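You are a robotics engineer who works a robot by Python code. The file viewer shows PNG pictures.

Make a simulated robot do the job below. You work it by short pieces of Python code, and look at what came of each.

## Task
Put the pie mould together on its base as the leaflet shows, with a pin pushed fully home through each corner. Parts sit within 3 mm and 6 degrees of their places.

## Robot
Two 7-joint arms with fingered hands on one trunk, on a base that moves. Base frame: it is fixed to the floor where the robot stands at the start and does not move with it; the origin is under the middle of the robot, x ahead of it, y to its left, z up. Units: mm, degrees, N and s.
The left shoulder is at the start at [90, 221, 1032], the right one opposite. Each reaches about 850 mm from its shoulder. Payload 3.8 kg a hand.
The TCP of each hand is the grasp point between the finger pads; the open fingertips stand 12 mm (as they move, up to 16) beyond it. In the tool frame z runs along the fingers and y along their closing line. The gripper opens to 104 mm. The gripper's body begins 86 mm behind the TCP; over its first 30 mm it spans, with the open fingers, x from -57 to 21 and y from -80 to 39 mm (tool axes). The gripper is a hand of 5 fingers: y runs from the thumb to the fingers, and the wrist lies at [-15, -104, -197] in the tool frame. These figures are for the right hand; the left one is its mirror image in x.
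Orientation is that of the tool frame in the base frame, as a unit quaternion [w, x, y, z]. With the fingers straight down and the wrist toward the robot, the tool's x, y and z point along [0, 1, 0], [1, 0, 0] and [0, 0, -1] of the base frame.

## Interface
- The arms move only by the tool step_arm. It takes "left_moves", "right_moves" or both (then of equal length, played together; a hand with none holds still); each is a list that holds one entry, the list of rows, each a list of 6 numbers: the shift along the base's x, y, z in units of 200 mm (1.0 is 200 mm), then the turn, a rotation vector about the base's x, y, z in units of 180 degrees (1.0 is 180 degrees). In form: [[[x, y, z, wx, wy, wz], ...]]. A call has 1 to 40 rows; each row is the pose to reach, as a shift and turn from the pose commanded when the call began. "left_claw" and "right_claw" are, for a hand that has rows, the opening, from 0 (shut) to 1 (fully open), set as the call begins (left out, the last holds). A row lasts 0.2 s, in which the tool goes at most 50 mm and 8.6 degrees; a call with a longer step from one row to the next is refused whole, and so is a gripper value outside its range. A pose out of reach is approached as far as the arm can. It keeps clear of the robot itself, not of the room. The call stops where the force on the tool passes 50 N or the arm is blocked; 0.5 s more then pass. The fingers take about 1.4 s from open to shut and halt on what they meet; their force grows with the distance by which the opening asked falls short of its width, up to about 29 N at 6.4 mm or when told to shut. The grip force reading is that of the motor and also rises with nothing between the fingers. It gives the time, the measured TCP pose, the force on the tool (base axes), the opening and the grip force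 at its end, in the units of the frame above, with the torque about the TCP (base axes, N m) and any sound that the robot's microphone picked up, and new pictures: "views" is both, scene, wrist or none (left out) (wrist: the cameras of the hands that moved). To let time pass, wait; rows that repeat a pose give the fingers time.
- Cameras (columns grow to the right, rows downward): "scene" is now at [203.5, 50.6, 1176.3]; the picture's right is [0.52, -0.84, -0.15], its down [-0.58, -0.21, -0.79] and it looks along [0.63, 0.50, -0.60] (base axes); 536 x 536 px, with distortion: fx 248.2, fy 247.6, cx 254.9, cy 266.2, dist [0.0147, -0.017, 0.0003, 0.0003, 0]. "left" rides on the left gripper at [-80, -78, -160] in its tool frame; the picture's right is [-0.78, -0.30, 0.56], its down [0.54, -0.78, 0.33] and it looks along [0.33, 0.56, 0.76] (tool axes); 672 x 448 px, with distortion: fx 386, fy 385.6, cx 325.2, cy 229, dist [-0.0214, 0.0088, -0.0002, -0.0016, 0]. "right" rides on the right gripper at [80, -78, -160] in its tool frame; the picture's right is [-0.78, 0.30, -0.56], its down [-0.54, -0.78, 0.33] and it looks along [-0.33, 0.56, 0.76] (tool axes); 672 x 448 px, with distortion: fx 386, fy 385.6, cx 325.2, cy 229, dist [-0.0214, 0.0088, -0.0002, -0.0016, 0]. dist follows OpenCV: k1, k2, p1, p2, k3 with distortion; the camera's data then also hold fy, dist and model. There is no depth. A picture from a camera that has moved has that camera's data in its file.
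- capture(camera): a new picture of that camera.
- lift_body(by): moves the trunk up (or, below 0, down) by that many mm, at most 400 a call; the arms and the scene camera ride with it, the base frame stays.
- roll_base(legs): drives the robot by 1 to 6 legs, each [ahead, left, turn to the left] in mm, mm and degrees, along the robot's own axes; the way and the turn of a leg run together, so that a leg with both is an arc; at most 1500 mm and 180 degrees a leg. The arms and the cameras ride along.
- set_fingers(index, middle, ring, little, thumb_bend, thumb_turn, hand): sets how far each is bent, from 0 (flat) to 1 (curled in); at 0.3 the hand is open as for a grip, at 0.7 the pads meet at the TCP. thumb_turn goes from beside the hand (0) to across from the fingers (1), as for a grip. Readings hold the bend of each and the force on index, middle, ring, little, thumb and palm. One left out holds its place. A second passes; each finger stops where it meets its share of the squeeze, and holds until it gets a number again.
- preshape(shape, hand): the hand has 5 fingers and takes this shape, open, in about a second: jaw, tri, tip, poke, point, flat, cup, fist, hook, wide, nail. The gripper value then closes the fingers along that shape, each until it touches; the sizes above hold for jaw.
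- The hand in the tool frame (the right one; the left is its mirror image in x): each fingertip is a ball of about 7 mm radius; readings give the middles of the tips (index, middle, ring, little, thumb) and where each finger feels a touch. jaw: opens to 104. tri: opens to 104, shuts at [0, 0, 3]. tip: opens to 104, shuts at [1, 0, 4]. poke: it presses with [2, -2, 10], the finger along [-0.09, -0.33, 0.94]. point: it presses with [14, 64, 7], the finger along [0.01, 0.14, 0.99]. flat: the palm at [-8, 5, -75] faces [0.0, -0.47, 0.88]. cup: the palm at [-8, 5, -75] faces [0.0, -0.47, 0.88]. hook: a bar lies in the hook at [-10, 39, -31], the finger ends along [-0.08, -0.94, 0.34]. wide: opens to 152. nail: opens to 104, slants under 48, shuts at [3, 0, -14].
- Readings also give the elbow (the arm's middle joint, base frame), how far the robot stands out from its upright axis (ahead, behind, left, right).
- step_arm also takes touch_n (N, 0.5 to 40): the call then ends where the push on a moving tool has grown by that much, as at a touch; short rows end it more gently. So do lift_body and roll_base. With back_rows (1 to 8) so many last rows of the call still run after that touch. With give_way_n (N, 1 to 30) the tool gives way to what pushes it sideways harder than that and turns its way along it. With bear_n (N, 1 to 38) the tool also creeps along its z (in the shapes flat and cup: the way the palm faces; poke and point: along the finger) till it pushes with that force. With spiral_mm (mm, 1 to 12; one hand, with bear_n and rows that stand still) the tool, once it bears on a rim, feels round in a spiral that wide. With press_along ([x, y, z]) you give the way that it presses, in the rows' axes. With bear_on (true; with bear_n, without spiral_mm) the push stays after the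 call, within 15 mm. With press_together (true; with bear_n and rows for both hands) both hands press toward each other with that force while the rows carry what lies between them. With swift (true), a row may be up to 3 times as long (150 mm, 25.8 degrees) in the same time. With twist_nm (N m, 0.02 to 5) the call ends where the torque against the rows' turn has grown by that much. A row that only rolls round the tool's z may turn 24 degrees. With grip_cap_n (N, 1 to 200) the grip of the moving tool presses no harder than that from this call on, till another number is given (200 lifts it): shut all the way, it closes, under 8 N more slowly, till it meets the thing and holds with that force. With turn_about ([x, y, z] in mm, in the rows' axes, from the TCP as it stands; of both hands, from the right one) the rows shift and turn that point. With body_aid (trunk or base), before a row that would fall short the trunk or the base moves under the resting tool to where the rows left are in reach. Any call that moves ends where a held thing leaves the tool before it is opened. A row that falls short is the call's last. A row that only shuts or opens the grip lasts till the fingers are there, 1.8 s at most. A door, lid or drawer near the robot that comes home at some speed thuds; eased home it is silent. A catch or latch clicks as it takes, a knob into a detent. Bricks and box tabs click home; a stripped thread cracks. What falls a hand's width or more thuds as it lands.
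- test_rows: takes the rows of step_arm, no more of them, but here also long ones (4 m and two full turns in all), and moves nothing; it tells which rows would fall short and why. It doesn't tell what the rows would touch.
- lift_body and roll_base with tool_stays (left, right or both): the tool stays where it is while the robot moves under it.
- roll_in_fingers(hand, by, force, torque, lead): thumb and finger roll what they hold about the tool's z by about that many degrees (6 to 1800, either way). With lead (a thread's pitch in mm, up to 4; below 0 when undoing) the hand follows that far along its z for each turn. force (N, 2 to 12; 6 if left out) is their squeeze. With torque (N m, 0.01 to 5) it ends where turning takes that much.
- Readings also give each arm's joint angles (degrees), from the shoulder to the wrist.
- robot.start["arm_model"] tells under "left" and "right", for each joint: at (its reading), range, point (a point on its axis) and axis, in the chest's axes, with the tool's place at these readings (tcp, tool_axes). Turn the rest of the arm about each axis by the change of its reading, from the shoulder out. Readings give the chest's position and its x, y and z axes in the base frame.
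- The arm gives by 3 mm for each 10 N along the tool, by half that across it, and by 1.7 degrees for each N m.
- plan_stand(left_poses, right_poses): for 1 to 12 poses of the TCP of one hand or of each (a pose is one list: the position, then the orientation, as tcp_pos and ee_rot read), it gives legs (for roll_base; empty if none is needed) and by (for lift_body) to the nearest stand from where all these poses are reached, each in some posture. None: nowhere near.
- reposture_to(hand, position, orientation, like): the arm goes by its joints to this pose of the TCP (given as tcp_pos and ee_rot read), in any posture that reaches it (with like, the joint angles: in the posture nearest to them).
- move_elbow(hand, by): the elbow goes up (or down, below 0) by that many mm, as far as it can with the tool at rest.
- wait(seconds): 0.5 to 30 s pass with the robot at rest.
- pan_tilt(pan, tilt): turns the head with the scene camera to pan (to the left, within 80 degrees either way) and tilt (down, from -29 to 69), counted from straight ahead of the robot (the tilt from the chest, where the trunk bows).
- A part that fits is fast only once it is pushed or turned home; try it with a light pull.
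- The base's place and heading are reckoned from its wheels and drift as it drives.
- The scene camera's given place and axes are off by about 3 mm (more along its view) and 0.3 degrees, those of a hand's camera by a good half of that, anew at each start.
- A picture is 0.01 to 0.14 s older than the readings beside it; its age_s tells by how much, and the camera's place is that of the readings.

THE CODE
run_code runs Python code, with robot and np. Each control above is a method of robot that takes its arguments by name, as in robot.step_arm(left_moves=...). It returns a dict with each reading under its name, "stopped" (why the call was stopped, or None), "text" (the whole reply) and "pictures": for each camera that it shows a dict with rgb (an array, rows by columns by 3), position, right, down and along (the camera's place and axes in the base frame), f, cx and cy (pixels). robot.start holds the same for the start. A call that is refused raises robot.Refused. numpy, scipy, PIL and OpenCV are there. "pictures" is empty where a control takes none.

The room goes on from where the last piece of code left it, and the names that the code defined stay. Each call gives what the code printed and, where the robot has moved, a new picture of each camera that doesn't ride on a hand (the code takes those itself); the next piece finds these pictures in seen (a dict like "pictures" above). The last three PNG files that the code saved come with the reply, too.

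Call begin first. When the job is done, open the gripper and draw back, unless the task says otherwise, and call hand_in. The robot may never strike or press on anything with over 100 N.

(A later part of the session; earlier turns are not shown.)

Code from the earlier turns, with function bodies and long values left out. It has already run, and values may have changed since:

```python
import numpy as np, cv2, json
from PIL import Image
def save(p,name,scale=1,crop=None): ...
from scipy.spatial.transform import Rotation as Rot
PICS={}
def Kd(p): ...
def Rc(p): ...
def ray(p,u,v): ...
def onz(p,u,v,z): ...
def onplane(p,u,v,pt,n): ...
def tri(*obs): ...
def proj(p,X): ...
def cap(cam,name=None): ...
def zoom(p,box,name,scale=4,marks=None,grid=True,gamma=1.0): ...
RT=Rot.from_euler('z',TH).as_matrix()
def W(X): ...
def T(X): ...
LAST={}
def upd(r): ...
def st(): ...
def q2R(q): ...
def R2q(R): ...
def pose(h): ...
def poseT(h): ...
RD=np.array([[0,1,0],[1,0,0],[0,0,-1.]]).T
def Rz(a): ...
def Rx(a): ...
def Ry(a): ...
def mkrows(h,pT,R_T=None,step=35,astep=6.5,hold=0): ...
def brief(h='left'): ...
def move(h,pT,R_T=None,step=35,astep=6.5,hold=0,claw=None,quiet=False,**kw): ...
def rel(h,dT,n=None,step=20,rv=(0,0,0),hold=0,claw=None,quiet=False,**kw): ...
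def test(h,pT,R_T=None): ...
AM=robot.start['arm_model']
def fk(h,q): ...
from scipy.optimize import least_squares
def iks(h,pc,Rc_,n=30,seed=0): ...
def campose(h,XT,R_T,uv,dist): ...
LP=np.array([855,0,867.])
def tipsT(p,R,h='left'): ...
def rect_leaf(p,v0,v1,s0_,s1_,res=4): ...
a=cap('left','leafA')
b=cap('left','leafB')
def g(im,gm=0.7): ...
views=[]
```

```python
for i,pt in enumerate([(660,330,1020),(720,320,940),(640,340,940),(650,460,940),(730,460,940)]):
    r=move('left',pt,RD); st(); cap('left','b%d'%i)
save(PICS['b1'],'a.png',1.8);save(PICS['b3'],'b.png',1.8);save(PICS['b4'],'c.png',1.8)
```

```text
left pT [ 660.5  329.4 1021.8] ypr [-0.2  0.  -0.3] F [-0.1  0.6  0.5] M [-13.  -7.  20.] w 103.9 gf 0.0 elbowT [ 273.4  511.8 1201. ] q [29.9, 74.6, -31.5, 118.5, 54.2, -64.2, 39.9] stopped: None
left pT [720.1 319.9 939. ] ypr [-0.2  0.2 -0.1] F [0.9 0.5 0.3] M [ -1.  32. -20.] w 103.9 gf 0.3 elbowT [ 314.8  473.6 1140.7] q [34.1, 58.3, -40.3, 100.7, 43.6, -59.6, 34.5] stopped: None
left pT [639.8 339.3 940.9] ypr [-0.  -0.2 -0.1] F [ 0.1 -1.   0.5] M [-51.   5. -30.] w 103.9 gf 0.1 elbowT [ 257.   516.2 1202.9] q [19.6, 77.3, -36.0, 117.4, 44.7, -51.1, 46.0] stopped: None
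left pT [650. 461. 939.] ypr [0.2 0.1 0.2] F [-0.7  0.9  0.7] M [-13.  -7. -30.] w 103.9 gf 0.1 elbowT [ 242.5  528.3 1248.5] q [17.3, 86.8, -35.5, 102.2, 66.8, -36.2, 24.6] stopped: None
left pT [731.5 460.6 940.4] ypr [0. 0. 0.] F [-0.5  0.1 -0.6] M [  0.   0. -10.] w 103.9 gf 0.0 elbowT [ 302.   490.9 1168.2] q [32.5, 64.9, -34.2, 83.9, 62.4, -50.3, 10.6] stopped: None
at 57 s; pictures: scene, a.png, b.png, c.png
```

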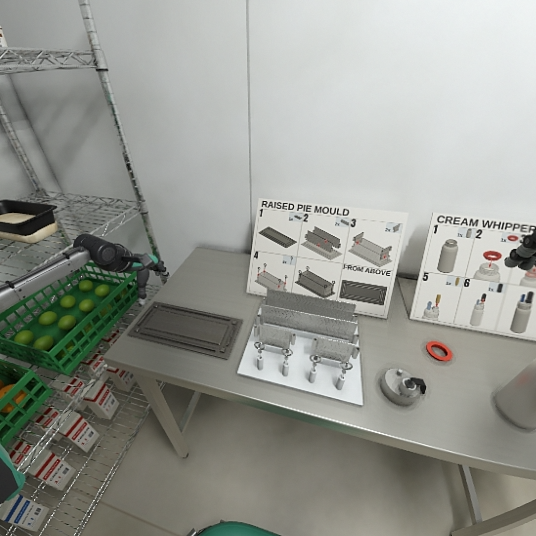

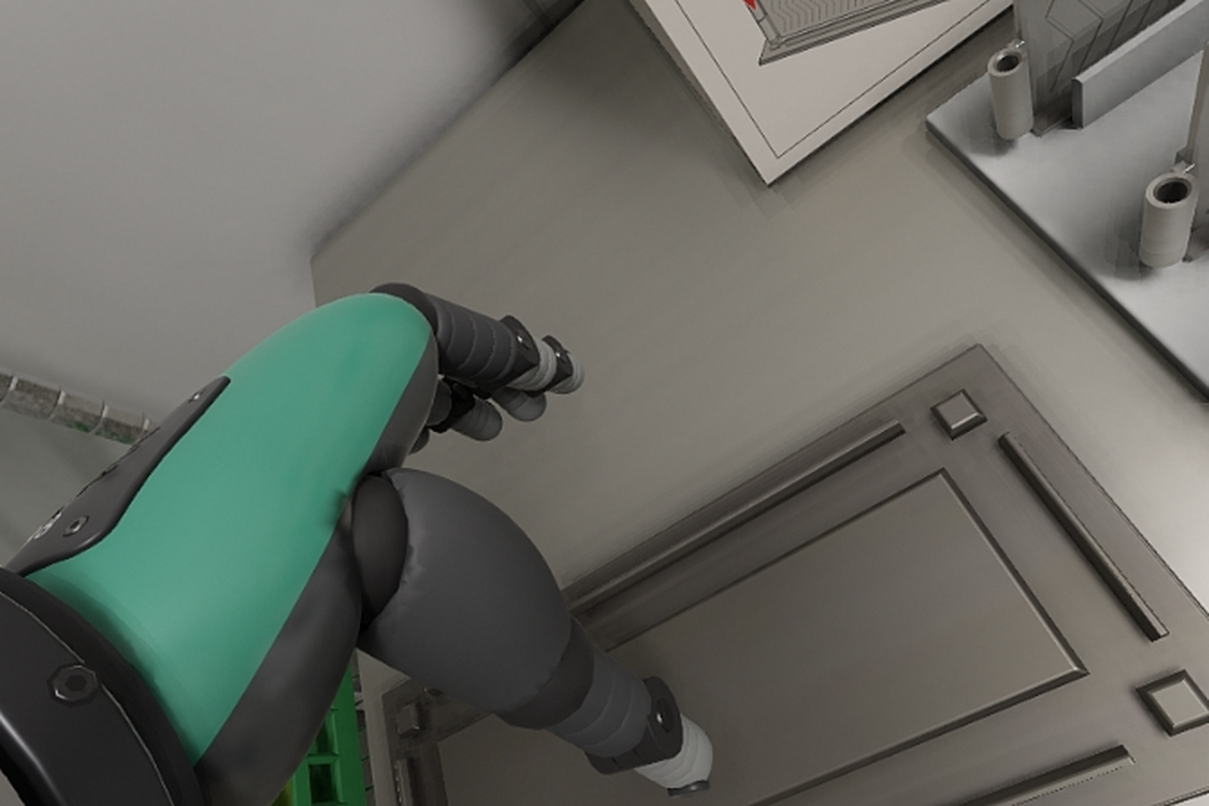

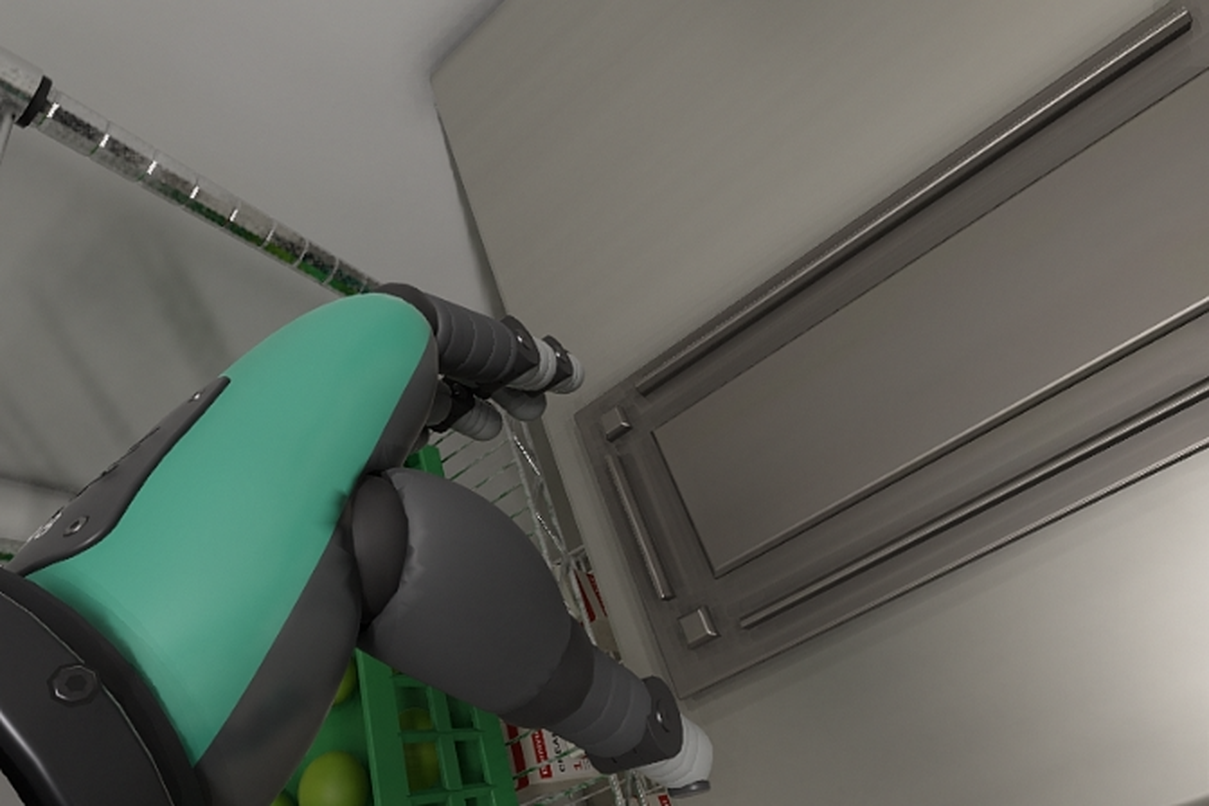

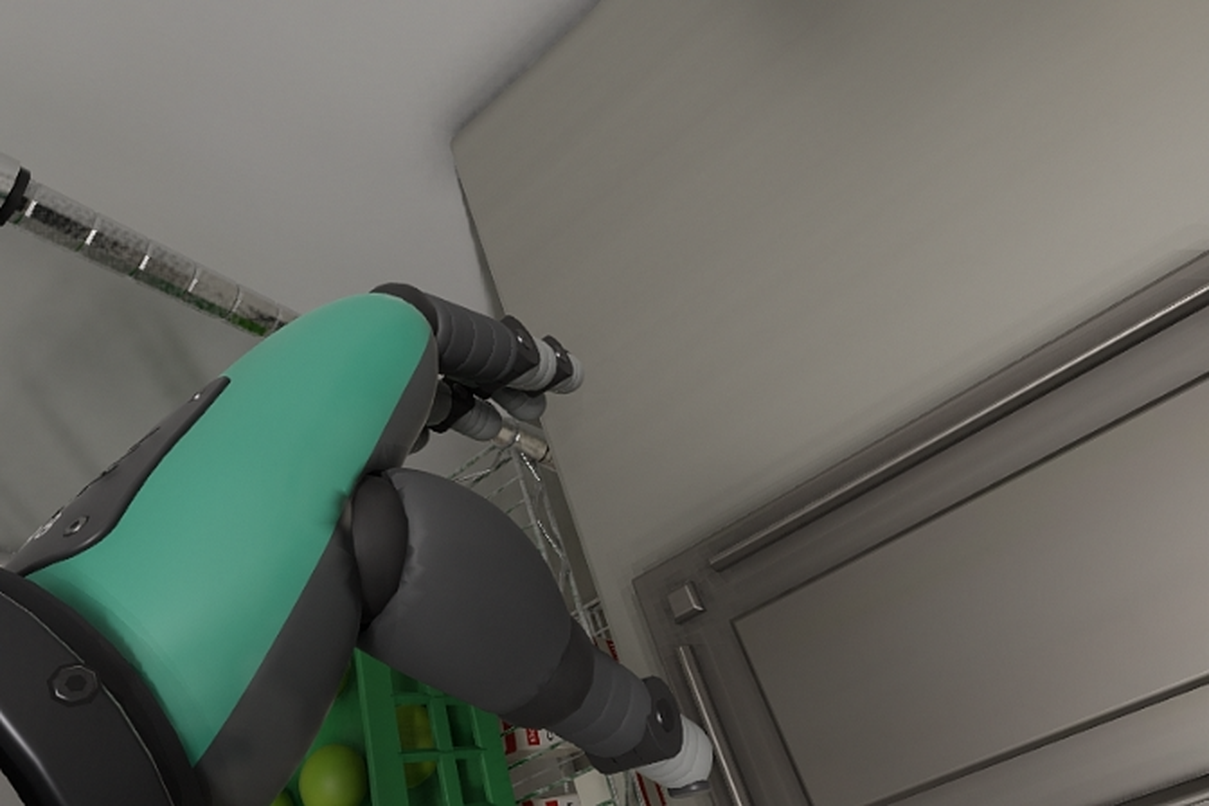

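```python
r=move('left',(720,330,1040),RD)
r=upd(robot.move_elbow(hand='left',by=-80)); brief()
# shelf post: intersect planes
def plane_of(p,a,b):
    o,w1=ray(p,*a);_,w2=ray(p,*b);n=np.cross(w1,w2);n/=np.linalg.norm(n);return o,n
s2=cap('scene','s2')
pls=[plane_of(PICS['b3'],(20/1.8,90/1.8),(370/1.8,285/1.8)),plane_of(PICS['b1'],(5/1.8,387/1.8),(140/1.8,430/1.8)),plane_of(s2,(101,66),(160,268))]
A=np.array([n[:2] for o,n in pls]);bb=np.array([n@o-n[2]*900 for o,n in pls]);xy=np.linalg.lstsq(A,bb,rcond=None)[0];print('post',T([*xy,900]),A@xy-bb)
def ang_about(a,u,v):
    u=u-a*(a@u);v=v-a*(a@v);return np.arctan2(a@np.cross(u,v),u@v)
def rot(a,t):
    K=np.array([[0,-a[2],a[1]],[a[2],0,-a[0]],[-a[1],a[0],0]]);return np.eye(3)+np.sin(t)*K+(1-np.cos(t))*K@K
def dec3(a1,a2,a3,R):
    # R=rot(a1)rot(a2)rot(a3)
    v=R@a3; c=a1@v
    A=(a1@a2)*(a2@a3);B=a1@(a3-a2*(a2@a3));Cc=a1@np.cross(a2,a3);r=np.hypot(B,Cc)
    if abs(c-A)>r: return []
    out=[]
    for s in(1,-1):
        t2=np.arctan2(Cc,B)+s*np.arccos((c-A)/r);R2=rot(a2,t2);t1=ang_about(a1,R2@a3,v)
        R3=(rot(a1,t1)@R2).T@R;u=np.cross(a3,a2);t3=ang_about(a3,u,R3@u);out.append((t1,t2,t3))
    return out
def ikall(h,pc,Rc_,psis=np.radians(np.arange(0,360,6))):
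    m=AM[h];ax=[np.array(a)/np.linalg.norm(a) for a in m['axis']];P=np.array(m['point']);at=np.array(m['at']);rg=np.array(m['range'])
    S=P[1];E=P[3];W0=P[5];R0=np.array(m['tool_axes']).T;wt=R0.T@(W0-np.array(m['tcp']))
    Wc=pc+Rc_@wt;d=np.linalg.norm(Wc-S)
    q4s=np.linspace(8,144,69);ds=[np.linalg.norm(E+rot(ax[3],np.radians(q-at[3]))@(W0-E)-S) for q in q4s]
    k=int(np.argmax(ds))
    if d>ds[k] or d<ds[-1]: return []
    q4=np.interp(-d,-np.array(ds[k:]),q4s[k:]);R4=rot(ax[3],np.radians(q4-at[3]));w=E+R4@(W0-E)-S;w/=np.linalg.norm(w);t=(Wc-S)/d
    n=np.cross(w,t);Ra=rot(n/np.linalg.norm(n),np.arccos(np.clip(w@t,-1,1)));out=[]
    for ps in psis:
        Rs=rot(t,ps)@Ra
        for s in dec3(*ax[:3],Rs):
            for wv in dec3(*ax[4:],(Rs@R4).T@Rc_@R0.T):
                q=at+np.degrees([*s,0,*wv]);q[3]=q4;q=(q+180)%360-180
                mg=np.min(np.minimum(q-rg[:,0],rg[:,1]-q))
                if mg>0: out.append((mg,q,S+Rs@(E-S)))
    return sorted(out,key=lambda a:-a[0])
def chestT(): return T(LAST['chest position']),RT.T@np.array(LAST['chest axes']).T
print(chestT())
def scan(h,pt,R,c=None,Cm=None):
    c1,C1=chestT(); c=c1 if c is None else np.array(c,float); Cm=C1 if Cm is None else Cm
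    o=ikall(h,Cm.T@(np.array(pt)-c),Cm.T@R); return [(a[0],a[1],Cm@a[2]+c) for a in o]
for du,dz in [(0,0),(60,0),(120,0),(60,100),(120,100)]:
    c=chestT()[0]+[du,0,dz]; print('du,dz',du,dz)
    for yaw in (-90,-120,-150,-180,90):
        o=scan('left',(735,345,935),Rz(yaw)@RD,c)
        print('  ',yaw,len(o),*( [round(o[0][0]),o[0][1],o[0][2]] if o else []))
```

```text
left pT [ 719.7  329.9 1039.5] ypr [ 0.  -0.2  0.1] F [ 0.6  0.2 -0.3] M [ 12.  38. -10.] w 103.9 gf 0.1 elbowT [ 322.3  486.7 1173.7] q [42.6, 62.5, -36.0, 106.0, 52.7, -71.1, 32.3] stopped: None
left pT [ 720.   329.3 1039.8] ypr [0. 0. 0.] F [ 0.3 -0.3 -0.5] M [-19.   6.  20.] w 103.9 gf 0.2 elbowT [ 330.6  434.  1093.7] q [29.2, 44.2, -11.9, 105.9, 39.7, -84.1, 19.6] stopped: None
post [971.8 626.9 900. ] [ 1.6  1.7 -3.3]
(array([ 168.1,   13.7, 1272.4]), array([[ 1., -0.,  0.],
       [ 0.,  1.,  0.],
       [-0.,  0.,  1.]]))
du,dz 0 0
   -90 89 39 [  84.2   42.5 -106.4   42.1  -39.2   76.2   77.2] [ 438.2  411.4 1231.3]
   -120 0
   -150 0
   -180 0
   90 55 27 [  94.9   36.  -119.4   74.  -108.9   87.8  -47.8] [ 458.6  386.2 1269.7]
du,dz 60 0
   -90 68 44 [ 78.6  59.3 -94.1  68.5 -51.7  70.9  86.8] [ 435.9  471.2 1228.8]
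   -120 56 28 [  88.3   45.2 -112.8   51.9  -42.8   87.2   57.2] [ 490.9  423.  1245.3]
   -150 34 17 [  91.9   32.1 -128.3   41.1  -40.3   97.9   29.4] [ 526.7  370.7 1252.6]
   -180 41 14 [ 94.   -8.5 131.9  44.4  40.2  97.4 -24.5] [ 559.8  213.8 1261.7]
   90 38 23 [  96.7   45.9 -119.3   92.1 -112.7   91.7  -39.8] [ 489.1  426.9 1275. ]
du,dz 120 0
   -90 66 48 [ 73.2  71.5 -89.2  86.1 -55.8  67.1  91.2] [ 440.9  502.6 1232.8]
   -120 44 34 [  89.8   59.7 -110.9   74.6  -49.    81.4   64.1] [ 497.6  473.2 1254.1]
   -150 43 22 [  93.5   49.7 -117.9   68.8  -52.8   92.7   41.2] [ 536.   440.9 1262.9]
   -180 28 18 [  99.9   41.9 -129.1   71.1  -58.4   95.4   19.2] [ 559.8  413.3 1284.8]
   90 34 21 [ 102.5   52.5 -126.3  107.2 -113.3   92.3  -32. ] [ 523.3  452.4 1289.9]
du,dz 60 100
   -90 89 49 [ 69.6  50.  -97.6  53.8 -45.7  65.3  74.8] [ 459.7  440.  1287.5]
   -120 90 27 [  71.3   33.2 -102.3   28.9  -47.9   87.4   46.8] [ 508.1  370.9 1273.2]
   -150 0
   -180 0
   90 53 29 [  79.    41.2 -112.1   80.5 -121.9   85.9  -38.8] [ 496.  407. 1307.]
du,dz 120 100
   -90 77 54 [ 58.5  63.  -84.1  74.1 -56.3  61.4  81.8] [ 460.7  482.  1286.2]
   -120 55 38 [  72.5   51.9 -102.8   61.2  -51.7   76.9   56.1] [ 515.9  447.1 1297.3]
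   -150 56 29 [  80.    41.2 -117.5   54.3  -52.3   86.2   33. ] [ 555.9  407.9 1308.6]
   -180 56 24 [  82.3   36.3 -121.1   57.1  -64.4   90.7   14.8] [ 571.   387.9 1313.9]
   90 49 27 [  81.4   48.7 -116.9   95.9 -123.9   87.5  -30.5] [ 533.2  437.2 1318.9]
at 60 s; pictures: scene
```

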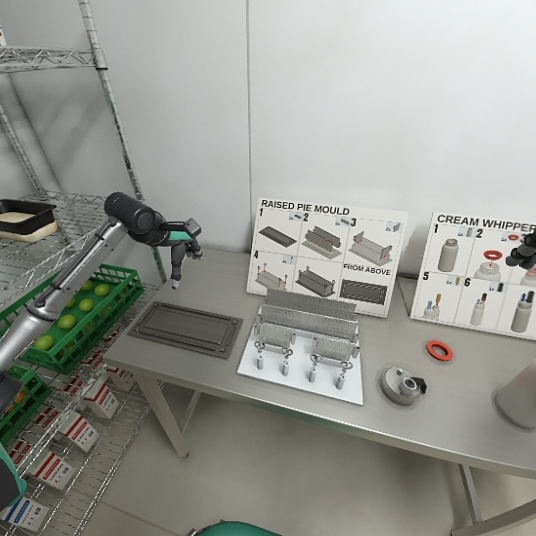

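```python
r=upd(robot.pan_tilt(pan=0,tilt=68)); sd=r['pictures']['scene']; print(T(sd['position']),T(sd['along'])*100); zoom(sd,(0,0,536,536),'a.png',2)
for yaw in (90,120,150):
  for pt in [(450,-250,1150),(480,-100,1150),(400,-200,1100)]:
    o=scan('right',pt,Rz(yaw)@RD); print(yaw,pt,len(o),*( [round(o[0][0]),o[0][1],o[0][2]] if o else []))
```

```text
[ 259.6   14.1 1378.8] [ 34.2   0.1 -94. ]
90 (450, -250, 1150) 41 12 [ -1.8  64.1  30.5 132.5 -62.8 101.6 136.4] [ 226.2 -476.6 1155.9]
90 (480, -100, 1150) 43 10 [ 86.4  72.  -68.6 134.3 -63.1  69.5 152. ] [ 325.5 -476.3 1270.4]
90 (400, -200, 1100) 0
120 (450, -250, 1150) 29 19 [  7.7 126.1  -6.9 124.9 -21.3  77.2  74.5] [ 220.6 -445.4 1442.4]
120 (480, -100, 1150) 44 20 [ 92.2  62.4 -76.4 123.6 -51.1  81.1 122.7] [ 368.9 -452.7 1278.6]
120 (400, -200, 1100) 34 4 [-13.6  80.4  23.6 140.1 -54.8  89.8 110.7] [ 224.6 -497.2 1228.4]
150 (450, -250, 1150) 27 23 [-10.4 122.1  14.4 121.  -29.6  91.7  60.8] [ 271.  -450.8 1422.5]
150 (480, -100, 1150) 38 29 [ 121.9   49.9 -110.4  115.1  -34.5   85.4   87.8] [ 395.  -412.5 1366.5]
150 (400, -200, 1100) 29 9 [ 76.5  79.8 -68.7 135.2 -50.4  97.9  89.8] [ 287.2 -489.7 1260.5]
at 61 s; pictures: scene, a.png
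```

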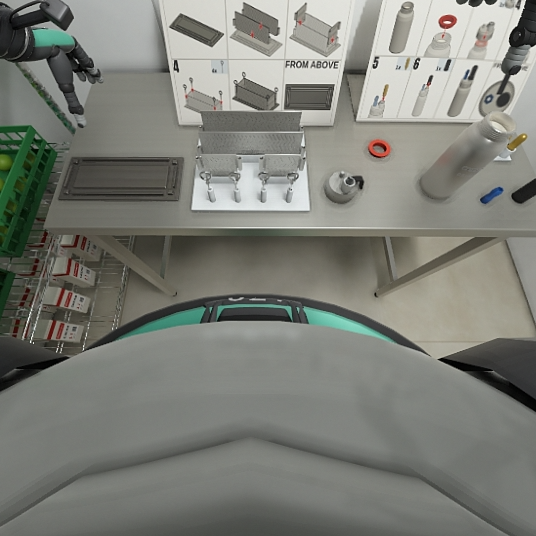

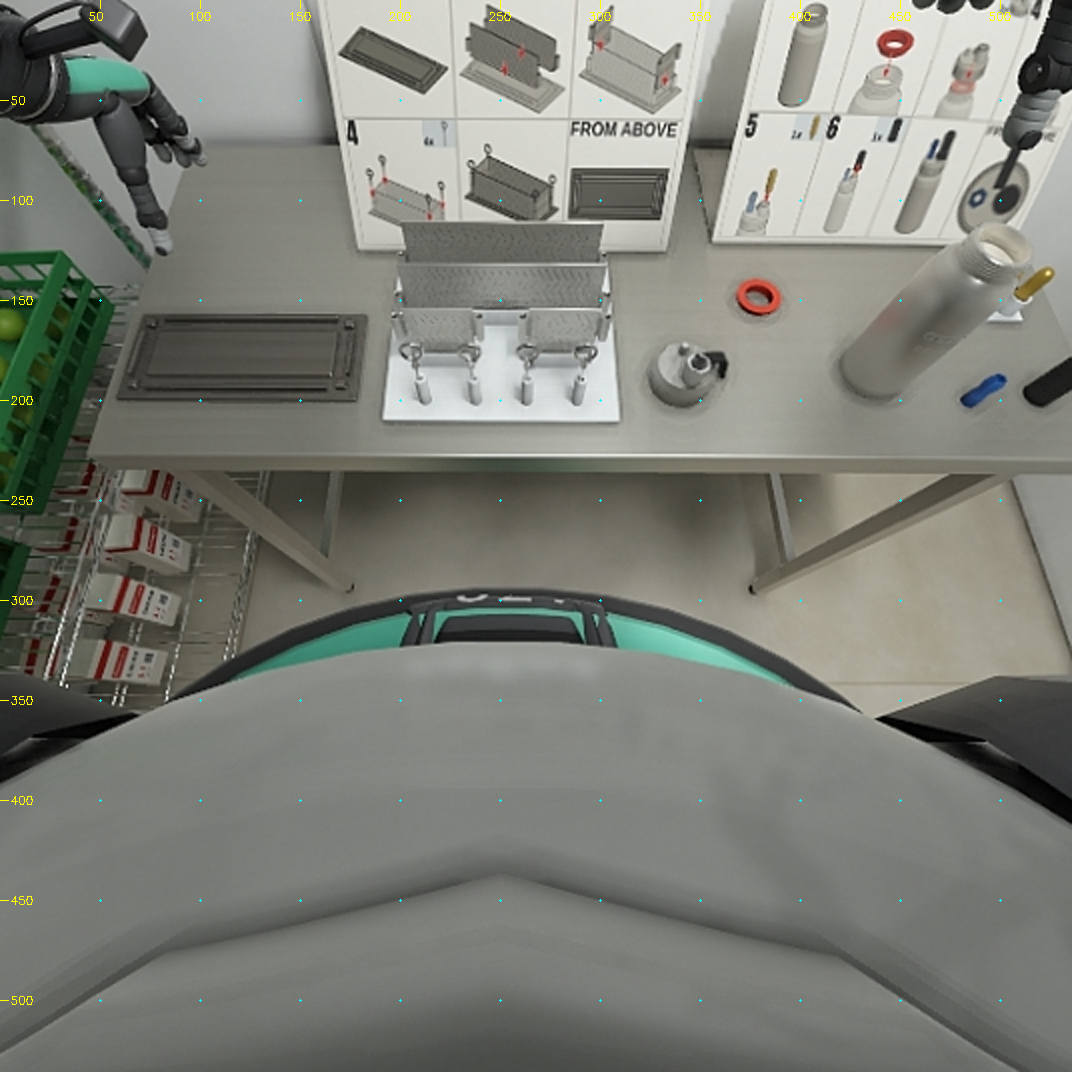

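```python
P=[('farwall',(735,345,935),-180),('farwall hi',(735,345,1040),-180),('nearwall',(650,345,935),0),('pickL',(740,20,935),0),('pickL2',(807,20,935),0),('pickLhi',(807,20,1040),0),('endL',(692,465,935),-90),('endR',(692,222,935),90),('endRhi',(692,222,1020),90),('pickE',(677,-60,935),0),('pin',(615,-90,950),0),('pin',(615,119,950),0),('pinhi',(615,119,1040),0),('c1',(645,215,1030),0),('c2',(645,470,1030),0),('c3',(738,470,1030),0)]
for du,dz in [(100,0),(110,70)]:
    c=chestT()[0]+[du,0,dz]; print('du,dz',du,dz)
    for nm,pt,yaw in P:
        o=[a for a in scan('left',pt,Rz(yaw)@RD,c) if a[1][5]<0 and a[1][1]<90]
        print('  ',nm,len(o),*( [round(o[0][0]),o[0][1],o[0][2]] if o else []))
```

```text
du,dz 100 0
   farwall 16 11 [  91.7   41.  -116.    63.6  114.3 -101.6 -161.3] [ 544.5  406.8 1257. ]
   farwall hi 11 10 [ 112.8   40.3 -132.4   70.1  127.8 -105.2 -161.4] [ 535.3  407.3 1336.9]
   nearwall 21 11 [-25.5  39.7  17.6 133.   34.8 -70.   16.3] [ 230.7  428.3 1064.1]
   pickL 29 35 [ 75.4  29.  -96.5 109.1  33.9 -78.4  89.1] [ 564.5  351.  1191.2]
   pickL2 28 46 [ 80.5  24.4 -99.2  94.7  40.3 -69.2  83.7] [ 578.3  329.5 1211. ]
   pickLhi 28 43 [  97.7   25.8 -101.8  100.1   56.2  -72.    82.7] [ 581.7  336.2 1292.8]
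   endL 27 35 [  72.1   75.9  -89.    70.9  129.2  -78.1 -105.7] [ 400.6  511.1 1237.8]
   endR 12 9 [  93.7   37.6 -115.3  108.3   72.2 -101.9  162.8] [ 554.7  392.4 1266. ]
   endRhi 8 11 [ 124.2   29.3 -135.   113.2   94.8  -90.3  160.9] [ 542.2  360.1 1394.5]
   pickE 31 34 [  88.2   11.1 -110.3  108.8   42.4  -81.1  109.1] [ 597.6  264.4 1241.9]
   pin 30 26 [  88.5    3.8 -109.   113.4   44.8  -89.5  116.8] [ 599.2  227.  1244. ]
   pin 27 2 [  84.3   52.9 -112.1  142.3   26.9  -81.5  100.4] [ 501.4  451.6 1233.7]
   pinhi 0
   c1 0
   c2 42 20 [-13.7  37.   41.8 124.   53.4 -88.9  -6.2] [ 268.   426.2 1052.1]
   c3 44 36 [ -0.3  53.6  20.6 107.9  55.6 -77.6   2.8] [ 327.8  476.1 1105.3]
du,dz 110 70
   farwall 26 10 [  73.3   40.3  -95.9   58.3   98.7 -102.4 -161.9] [ 544.8  401.6 1260.8]
   farwall hi 13 12 [ 101.6   42.7 -125.2   70.4  120.6 -100.7 -160. ] [ 547.3  415.6 1362.9]
   nearwall 22 18 [-27.3  28.6  14.1 126.4  27.7 -62.1   7.1] [ 217.9  380.8 1106.7]
   pickL 29 40 [ 68.   27.2 -99.9 103.8  25.2 -73.8  92.2] [ 564.3  342.7 1225.4]
   pickL2 28 46 [ 63.7  23.3 -90.2  89.7  26.6 -68.5  79.8] [ 563.3  323.5 1208.3]
   pickLhi 29 43 [ 85.2  26.  -99.2  99.5  44.2 -72.1  84.4] [ 589.7  337.  1303.8]
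   endL 33 39 [  46.    70.2  -64.4   65.1  122.3  -76.5 -109.7] [ 411.8  500.8 1261. ]
   endR 15 11 [  74.2   38.3 -104.5  103.2   57.4 -104.2  161.2] [ 549.7  393.7 1258.7]
   endRhi 9 9 [  93.7   39.7 -112.9  111.6   72.4 -104.8  163.5] [ 559.2  400.8 1337. ]
   pickE 31 34 [  74.2   11.2 -109.9  103.1   29.6  -81.1  107.4] [ 591.9  264.7 1242.4]
   pin 30 26 [  75.4    3.8 -111.9  107.9   32.1  -89.3  115.6] [ 595.   227.2 1247. ]
   pin 27 9 [ 55.7  53.5 -98.6 135.4   9.9 -80.7  93.5] [ 473.   452.7 1221.2]
   pinhi 0
   c1 22 0 [ 14.6  71.9 -38.5 143.9  26.  -73.6  66.6] [ 362.9  506.9 1240.9]
   c2 47 22 [-17.7  27.6  39.7 121.9  47.6 -81.3 -13.9] [ 254.   386.8 1098.1]
   c3 44 37 [ -3.2  40.7  22.4 106.5  46.7 -75.   -5.5] [ 324.6  433.8 1125.5]
at 61 s; pictures: none, as the robot has not moved
```

```python
r=upd(robot.pan_tilt(pan=20,tilt=40))
for i,(pt,yaw) in enumerate([((760,300,1030),-45),((720,300,1010),-85),((720,160,1020),-85),((750,160,1040),-30),((760,150,1050),35),((720,260,1010),60)]):
    r=move('left',pt,Rz(yaw)@RD); st(); cap('left','c%d'%i)
    if r['stopped']: break
save(PICS['c1'],'a.png',1.8);save(PICS['c2'],'b.png',1.8);save(PICS['c5'],'c.png',1.8)
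```

```text
left pT [ 759.4  300.2 1028.8] ypr [-45.1   0.2   0.1] F [ 0.8 -0.4  0.3] M [-18. -26. -10.] w 103.9 gf 0.1 elbowT [ 384.8  410.8 1115.6] q [44.5, 38.6, -18.5, 80.6, 65.9, -82.6, -33.4] stopped: None
left pT [ 718.1  299.5 1012.1] ypr [-85.3  -0.3  -0.2] F [-1.3 -0.7 -0.1] M [ 3. 10.  0.] w 103.9 gf 0.1 elbowT [ 405.6  402.3 1131. ] q [50.2, 36.8, -21.9, 67.5, 80.4, -99.4, -73.4] stopped: None
left pT [ 720.5  159.8 1018.5] ypr [-85.1   0.2   0. ] F [-0.6  0.1  0.3] M [10. -3.  0.] w 103.9 gf 0.0 elbowT [ 425.6  352.4 1111.7] q [50.3, 26.1, -27.9, 77.5, 74.2, -94.1, -57.5] stopped: None
left pT [ 751.3  159.8 1039.5] ypr [-29.5   0.1  -0.1] F [-0.5 -0.   0.6] M [12. 38. 20.] w 103.9 gf 0.1 elbowT [ 404.1  355.1 1087.9] q [43.7, 27.2, -26.8, 95.5, 43.8, -83.1, 1.0] stopped: None
left pT [ 760.6  148.8 1050.8] ypr [34.9 -0.1  0. ] F [ 0.  -0.2  0.1] M [13.  7. 30.] w 103.9 gf 0.2 elbowT [ 435.5  281.  1092.8] q [48.8, 12.0, -34.6, 91.4, 1.0, -107.8, 59.5] stopped: None
left pT [ 719.5  263.  1009.8] ypr [59.9  0.3 -0.2] F [-0.1  0.1  0. ] M [  7. -13. -10.] w 103.9 gf 0.1 elbowT [ 394.5  324.2 1061.7] q [38.0, 19.6, -26.0, 97.8, -5.6, -114.9, 71.9] stopped: None
at 77 s; pictures: scene, a.png, b.png, c.png
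```

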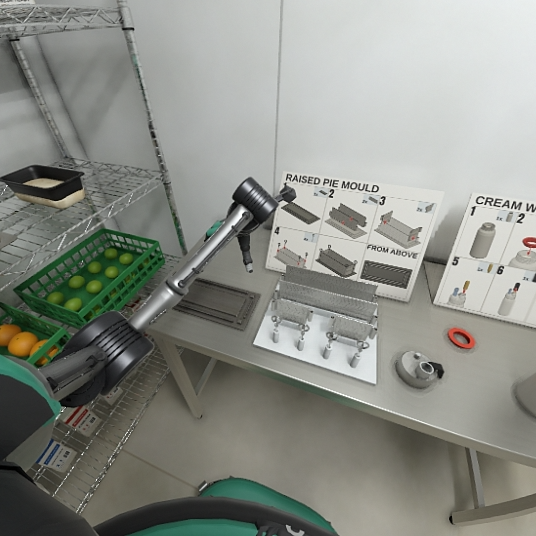

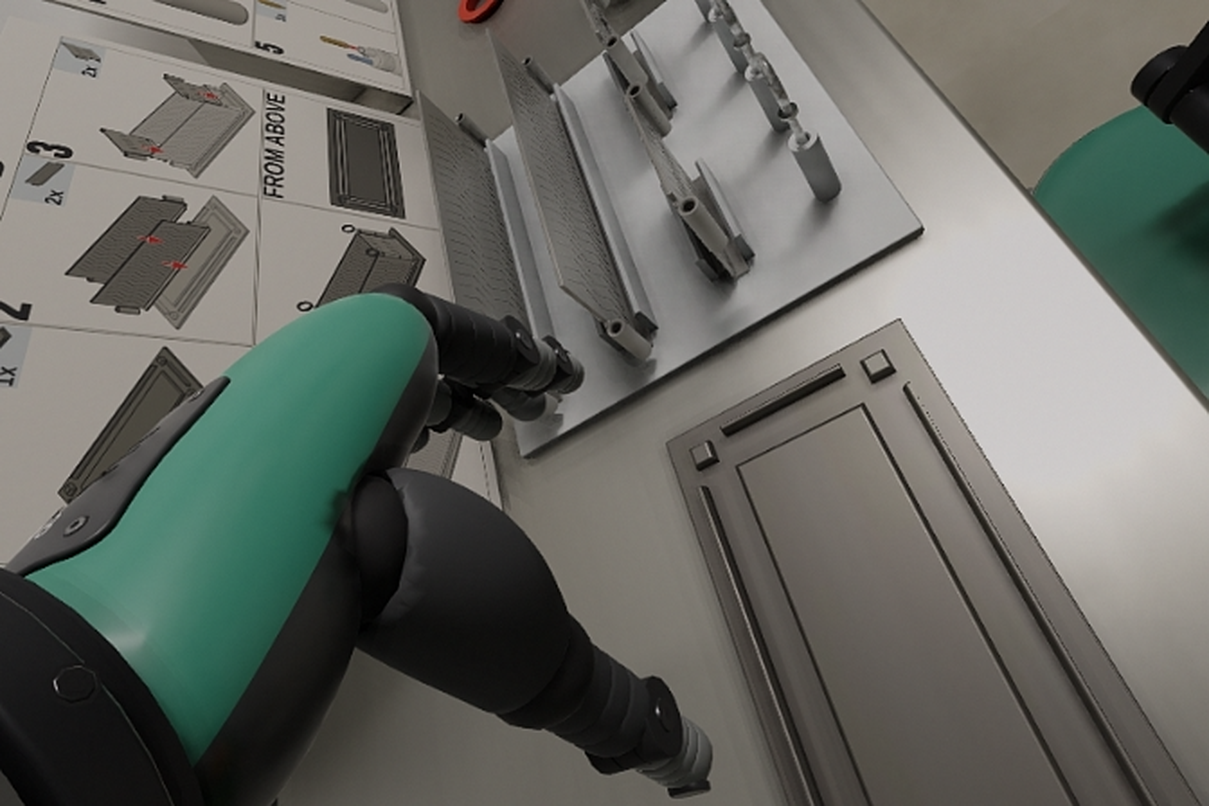

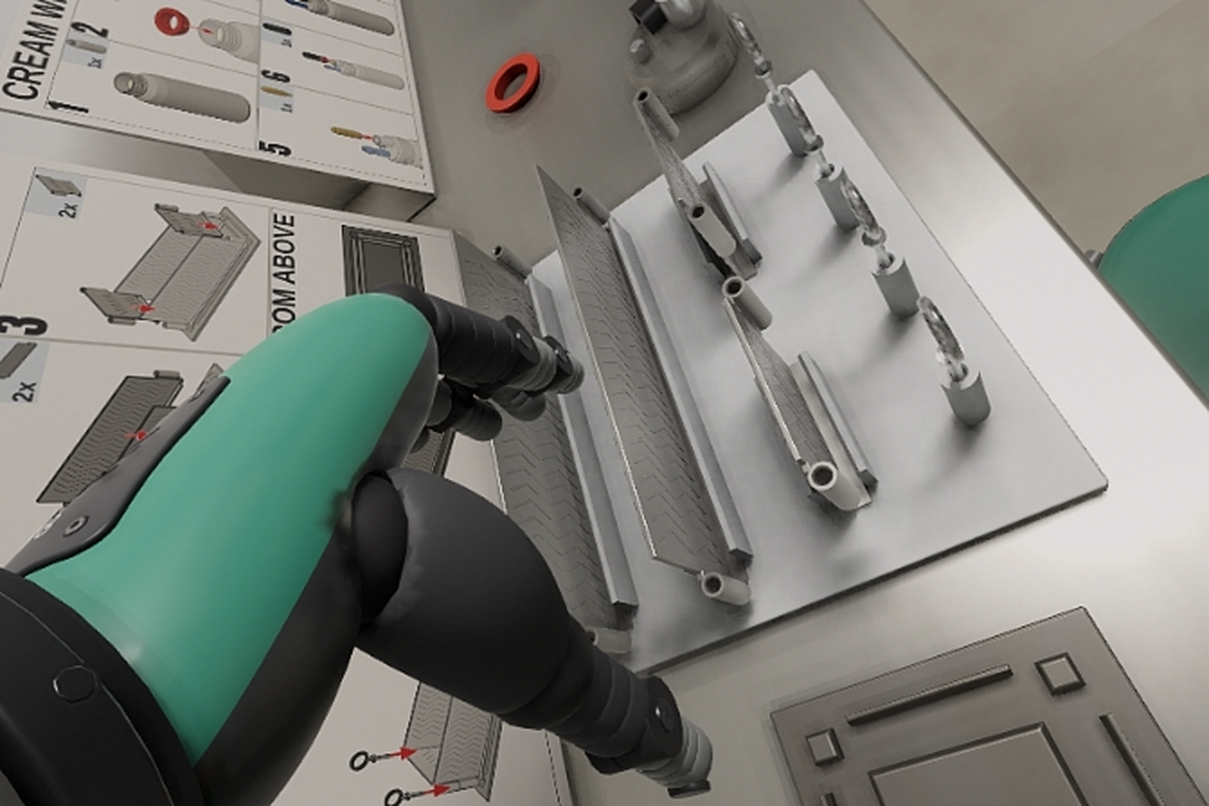

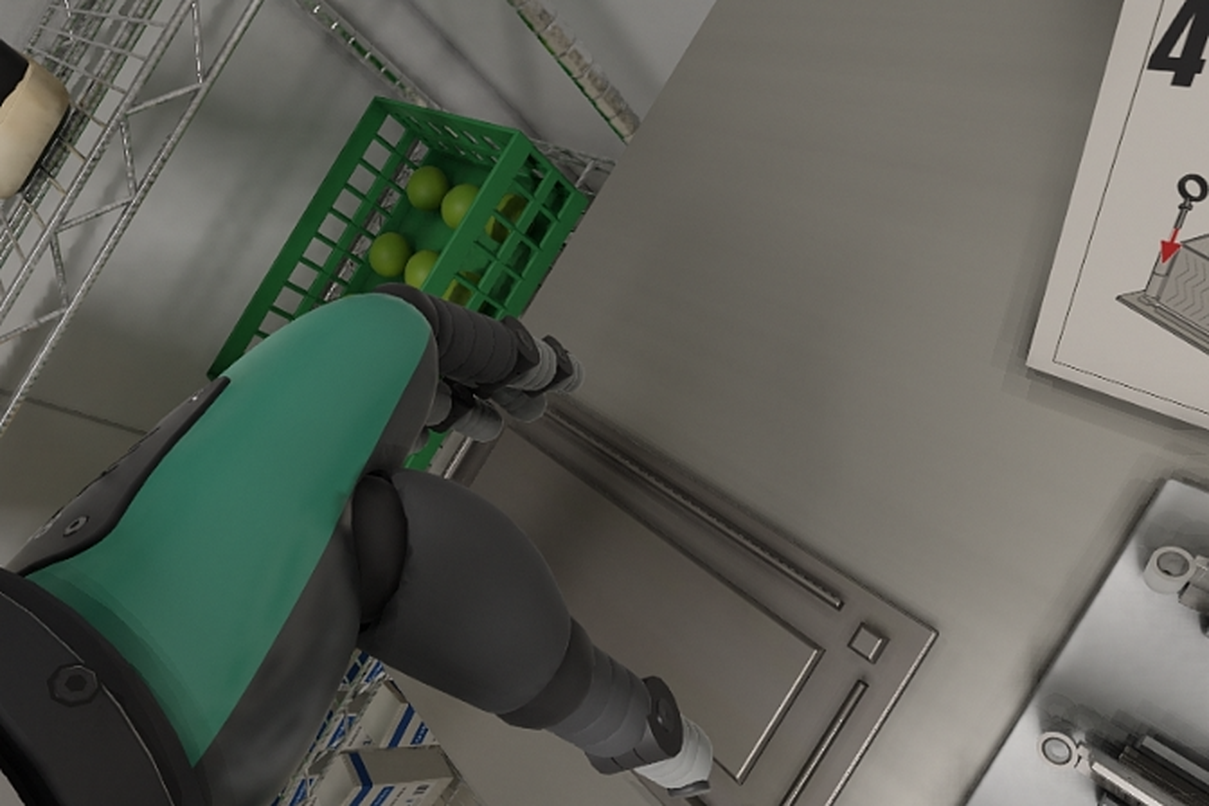

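```python
names=['l1','leafA','leafB']+['rk%d'%i for i in range(8)]+['b0','b1','b2']+['c%d'%i for i in range(6)]
handmask=np.ones((448,672),np.uint8)
cv2.fillPoly(handmask,[np.array([(0,300),(110,200),(170,155),(235,150),(335,190),(335,250),(300,290),(405,380),(405,448),(0,448)])],0)
up=np.array([.503,0,.864]);res=1.5
vs=np.arange(215,-195,-1/res); ss=np.arange(295,10,-1/res);V,S=np.meshgrid(vs,ss)
XL=LP+V[...,None]*np.array([0,1,0])+S[...,None]*up
RE={}
for n in names:
    p=PICS[n];Xw=W(XL.reshape(-1,3));cc=(Xw-p['position'])@Rc(p)
    ok=(cc[:,2]>50)&(np.abs(cc[:,0]/cc[:,2])<1)&(np.abs(cc[:,1]/cc[:,2])<.7)
    uv=proj(p,Xw);uv[~ok]=-10;uv=uv.reshape(*V.shape,2).astype(np.float32)
    gr=cv2.cvtColor(p['rgb'],cv2.COLOR_RGB2GRAY)
    RE[n]=(cv2.GaussianBlur(cv2.remap(gr,uv[...,0],uv[...,1],cv2.INTER_CUBIC).astype(np.float32),(0,0),1.0),cv2.remap(handmask,uv[...,0],uv[...,1],cv2.INTER_NEAREST))
tracks=[];hw=14;sw=9;used=[]
for ref in ['leafA','leafB','rk2','rk0']:
    im,mk=RE[ref];mk2=cv2.erode(mk,np.ones((2*hw+3,)*2,np.uint8),borderValue=0)
    cs=cv2.goodFeaturesToTrack(im,60,0.03,20,mask=mk2,blockSize=9)
    for x,y in cs[:,0].astype(int):
        if any(abs(x-a)+abs(y-b)<20 for a,b in used): continue
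        used.append((x,y));tp=im[y-hw:y+hw+1,x-hw:x+hw+1];obs=[]
        for n in names:
            i2,m2=RE[n];y0,x0=y-hw-sw,x-hw-sw
            if y0<0 or x0<0: continue
            w=i2[y0:y+hw+sw+1,x0:x+hw+sw+1]
            if w.shape!=(2*(hw+sw)+1,)*2 or m2[y-hw-3:y+hw+4,x-hw-3:x+hw+4].min()==0: continue
            c=cv2.matchTemplate(w,tp,cv2.TM_CCOEFF_NORMED);j,i=np.unravel_index(c.argmax(),c.shape)
            if c.max()<.9 or not(0<i<2*sw and 0<j<2*sw): continue
            dx=.5*(c[j,i-1]-c[j,i+1])/(c[j,i-1]-2*c[j,i]+c[j,i+1]);dy=.5*(c[j-1,i]-c[j+1,i])/(c[j-1,i]-2*c[j,i]+c[j+1,i])
            X=LP+(215-(x+i-sw+dx)/res)*np.array([0,1,0])+(295-(y+j-sw+dy)/res)*up
            obs.append((n,*proj(PICS[n],W(X))))
        if len(obs)>=4: tracks.append(obs)
print(len(tracks),{n:sum(o[0]==n for t in tracks for o in t) for n in names})
def corr(p,d,e=None):
    q=dict(p);R=Rc(p);pos=np.array(p['position'])+R@d[:3];R=R@Rot.from_rotvec(np.radians(d[3:6])).as_matrix()
    if e is not None: pos=pos+e[:3];R=Rot.from_rotvec(np.radians(e[3:])).as_matrix()@R
    q['position']=pos;q['right'],q['down'],q['along']=R.T;return q
OB=[(k,names.index(n),Rc(PICS[n]).T@ray(PICS[n],u,v)[1]) for k,t in enumerate(tracks) for n,u,v in t]
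ki=np.array([o[0] for o in OB]);vi=np.array([o[1] for o in OB]);di=np.array([o[2] for o in OB])
def resid(x,free=False):
    ps=[corr(PICS[n],x[:6],x[6+6*i:12+6*i] if free else None) for i,n in enumerate(names)]
    O=np.array([p['position'] for p in ps])[vi];Rr=np.array([Rc(p) for p in ps])[vi];w=np.einsum('nij,nj->ni',Rr,di);w/=np.linalg.norm(w,axis=1)[:,None]
    M=np.eye(3)-w[:,:,None]*w[:,None,:];A=np.zeros((len(tracks),3,3));b=np.zeros((len(tracks),3));np.add.at(A,ki,M);np.add.at(b,ki,np.einsum('nij,nj->ni',M,O))
    X=np.linalg.solve(A,b[...,None])[...,0];c=np.einsum('nji,nj->ni',Rr,X[ki]-O)
    r=(386*(c[:,:2]/c[:,2:]-di[:,:2]/di[:,2:])).ravel()
    pr=x[:6]/np.array([2,2,2,.2,.2,.2])*.2
    if free: pr=np.r_[pr,(x[6:].reshape(-1,6)/np.array([.3,.3,.3,.07,.07,.07])).ravel()*.2]
    return np.r_[r,pr]
print('rms0',np.sqrt(np.mean(resid(np.zeros(6))**2)))
s=least_squares(resid,np.zeros(6),loss='soft_l1',f_scale=.5);print(np.round(s.x,3).tolist(),np.sqrt(np.mean(s.fun**2)))
s2_=least_squares(resid,np.r_[s.x,np.zeros(6*len(names))],loss='soft_l1',f_scale=.5,args=(True,),max_nfev=15);print(np.round(s2_.x[:6],3).tolist(),np.sqrt(np.mean(s2_.fun**2)))
for i,n in enumerate(names): print(n,np.round(s2_.x[6+6*i:12+6*i],2).tolist())
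```

```text
69 {'l1': 21, 'leafA': 48, 'leafB': 29, 'rk0': 36, 'rk1': 30, 'rk2': 22, 'rk3': 17, 'rk4': 27, 'rk5': 41, 'rk6': 29, 'rk7': 16, 'b0': 2, 'b1': 1, 'b2': 0, 'c0': 22, 'c1': 35, 'c2': 9, 'c3': 35, 'c4': 20, 'c5': 1}
rms0 1.2976891640701222
[-1.854, 1.991, -3.252, 0.111, 0.207, -0.314] 0.7739038587899414
[0.602, 0.507, -2.955, -0.079, 0.052, -0.062] 0.08813135802217686
l1 [0.28, -0.13, -0.4, -0.06, 0.01, -0.01]
leafA [-0.29, -0.88, 0.17, -0.11, 0.02, -0.02]
leafB [0.37, -0.11, -0.71, 0.0, -0.01, -0.04]
rk0 [-0.06, 0.79, 0.09, 0.08, 0.0, 0.1]
rk1 [0.11, 0.1, -0.29, -0.07, 0.04, -0.01]
rk2 [-0.54, 0.35, 0.37, 0.01, 0.03, 0.09]
rk3 [0.25, 0.04, 0.05, 0.05, -0.05, -0.04]
rk4 [0.0, -0.14, -0.41, -0.08, 0.08, -0.01]
rk5 [-0.59, -0.2, 0.86, 0.05, -0.06, 0.07]
rk6 [0.25, -0.14, -0.31, -0.07, 0.04, -0.11]
rk7 [-0.25, -0.38, 0.1, -0.01, 0.02, -0.09]
b0 [-0.05, -0.05, -0.07, -0.02, 0.03, -0.01]
b1 [-0.11, -0.25, -0.17, -0.05, 0.06, -0.05]
b2 [0.0, -0.0, 0.0, -0.0, -0.0, 0.0]
c0 [0.46, 0.01, -0.08, -0.01, -0.08, 0.04]
c1 [-0.01, 0.3, 0.22, 0.03, -0.03, 0.03]
c2 [0.02, -0.09, 0.09, -0.0, -0.05, -0.03]
c3 [0.08, 0.13, 0.49, 0.02, -0.1, 0.02]
c4 [-0.11, 0.46, -0.0, 0.08, 0.02, 0.04]
c5 [0.07, 0.17, 0.08, 0.05, -0.03, 0.01]
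at 77 s; pictures: none, as the robot has not moved
```

```python
def resid2(x):
    r=resid(x,True); n=6*len(names); r[-n:]*=0.3; r[-n-6:-n]*=0.55; return r
s3=least_squares(resid2,s2_.x,loss='soft_l1',f_scale=.4,max_nfev=15);print(np.round(s3.x[:6],3).tolist(),np.sqrt(np.mean(s3.fun**2)), np.round(s3.x[6:].reshape(-1,6).std(0),2).tolist())
J=s3.jac;print(np.round(np.sqrt(np.diag(np.linalg.inv(J.T@J)))[:6]*.11,3).tolist())
DM=s3.x[:6].copy()
CV={n:corr(PICS[n],DM,s3.x[6+6*i:12+6*i]) for i,n in enumerate(names)}
for n in ['b3','b4']: CV[n]=corr(PICS[n],DM)
def visible(p,XT,m=8):
    Xw=W(XT);c=(Xw-p['position'])@Rc(p)
    if c[2]<50 or abs(c[0]/c[2])>1.1 or abs(c[1]/c[2])>1.1: return None
    uv=proj(p,Xw);H,W_=p['rgb'].shape[:2]
    if not(m<uv[0]<W_-m and m<uv[1]<H-m): return None
    return uv
def tiles(items,name,hw=18,sc=8,cols=4,gain=True):
    # items: (label,pic,centre uv,marks)
    out=[];org=[]
    for lab,p,uv,mk in items:
        x0,y0=int(round(uv[0]))-hw,int(round(uv[1]))-hw
        im=np.pad(p['rgb'],((60,60),(60,60),(0,0)),mode='edge')[y0+60:y0+60+2*hw,x0+60:x0+60+2*hw].astype(np.float32)
        if gain: lo,hi=np.percentile(im,(0.5,99.7));im=np.clip((im-lo)/(hi-lo+1)*235+10,0,255)
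        im=cv2.resize(im.astype(np.uint8),None,fx=sc,fy=sc,interpolation=cv2.INTER_CUBIC).copy()
        if mk is not None:
            for m in mk:
                m=np.atleast_2d(m);pts=((m-[x0,y0]+.5)*sc-.5)
                if len(m)==1: cv2.drawMarker(im,tuple(np.round(pts[0]).astype(int).tolist()),(255,0,0),cv2.MARKER_CROSS,11,1)
                else: cv2.polylines(im,[np.round(pts*16).astype(np.int32)],False,(255,0,0),1,cv2.LINE_AA,4)
        cv2.putText(im,lab,(3,14),0,.5,(255,255,0),1);im[0]=0;im[:,0]=0;out.append(im);org.append((x0,y0))
    while len(out)%cols: out.append(np.zeros_like(out[0]))
    Image.fromarray(np.vstack([np.hstack(out[i:i+cols]) for i in range(0,len(out),cols)])).save(name)
    def back(X,Y):
        t=2*hw*sc;i=int(Y//t)*cols+int(X//t);return items[i][0],org[i][0]+(X%t+.5)/sc-.5,org[i][1]+(Y%t+.5)/sc-.5
    return back
f=1/1.8
def P18(n,x,y): return (CV[n],(x+.5)*f-.5,(y+.5)*f-.5)
pts={'A_knL':[('rk2',866,604),('rk3',732,459),('c1',616,326),('c2',712,584),('b1',1172,189),('c5',1054,747)],
'A_knR':[('rk0',890,593),('rk5',820,404),('rk6',773,251),('c2',578,192)],
'B_knL':[('rk2',785,461),('rk3',677,351),('b1',1008,62),('c5',1170,566)],
'B_knR':[('rk0',807,447),('rk1',1081,291),('rk5',753,299),('rk6',720,171),('c2',498,251)],
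'E1_knL':[('rk2',987,789),('rk3',794,569),('c1',688,206),('c2',822,475)],
'E1_knR':[('rk3',1058,428),('c1',633,89),('c2',734,287),('rk6',525,505)],
'E2_knL':[('rk1',1028,776),('rk5',638,652),('rk6',608,451),('c2',698,210)],
'E2_knR':[('rk5',857,537),('rk6',795,331),('c2',642,96)],
'A_topL':[('rk2',850,569),('rk3',702,413),('c1',560,286),('c2',654,557)],
'A_topR':[('rk0',836,573),('rk5',767,372),('rk6',722,209),('c2',538,166)],
'B_topL':[('rk2',761,412),('rk3',646,301)],
'B_topR':[('rk0',749,417),('rk1',1050,238),('rk5',700,261),('rk6',668,129)],
'padFR':[('b1',1180,701),('c1',877,362),('c2',1060,672),('rk3',731,746)],
'padBR':[('b1',958,409),('c1',704,452),('c2',821,748),('c5',868,641),('rk2',756,698),('rk3',657,560)],
'padBL':[('b3',614,420),('b4',683,601)],
'padFL':[('b3',695,626),('rk3',334,745)],
}
G={}
for k,o in pts.items():
    X,e=tri(*[P18(*a) for a in o]);G[k]=T(X);print(k,T(X),e)
```

```text
[0.295, 0.446, -3.042, -0.083, 0.073, -0.055] 0.06062717775966164 [0.4, 0.47, 0.5, 0.04, 0.04, 0.05]
[0.817, 0.575, 0.914, 0.066, 0.061, 0.066]
A_knL [733.9 151.2 907.3] [0.4 0.4 0.6 0.2 0.1 1. ]
A_knR [ 734.5 -100.7  906.7] [0.4 0.9 0.3 0.5]
B_knL [798.4 151.2 907.9] [0.4 0.7 0.4 0.7]
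B_knR [ 799.6 -100.8  906.3] [0.2 0.2 0.4 0.2 0.4]
E1_knL [669.4 141.3 940.7] [0.9 0.3 0.1 0.6]
E1_knR [669.   49.4 941.5] [0.4 0.7 0.6 0.2]
E2_knL [669.3   1.1 941.1] [0.8 0.3 0.6 0.7]
E2_knR [669.4 -90.8 940.6] [0.2 0.3 0.2]
A_topL [738.5 144.2 946.6] [0.3 0.1 0.8 0.5]
A_topR [739.1 -93.2 945.2] [0.6 0.7 1.  1.8]
B_topL [804.5 144.4 945.2] [0. 0.]
B_topR [804.  -92.8 946.5] [0.5 0.6 0.5 1. ]
padFR [633.9 218.2 868.2] [0.4 0.6 0.9 1.5]
padBR [726.5 218.6 867.8] [0.1 1.5 0.8 0.8 1.  0.7]
padBL [726.1 470.9 867.5] [0.4 0.4]
padFL [680.5 468.9 865.2] [45. 45.]
at 77 s; pictures: none, as the robot has not moved
```

```python
zoom(CV['b1'],(470,170,672,448),'a.png',5,gamma=.7)
zoom(CV['c2'],(370,240,510,360),'b.png',8,gamma=.8)
zoom(CV['rk2'],(460,330,672,448),'c.png',6,gamma=.8)
```

```text
at 77 s; pictures: a.png, b.png, c.png
```

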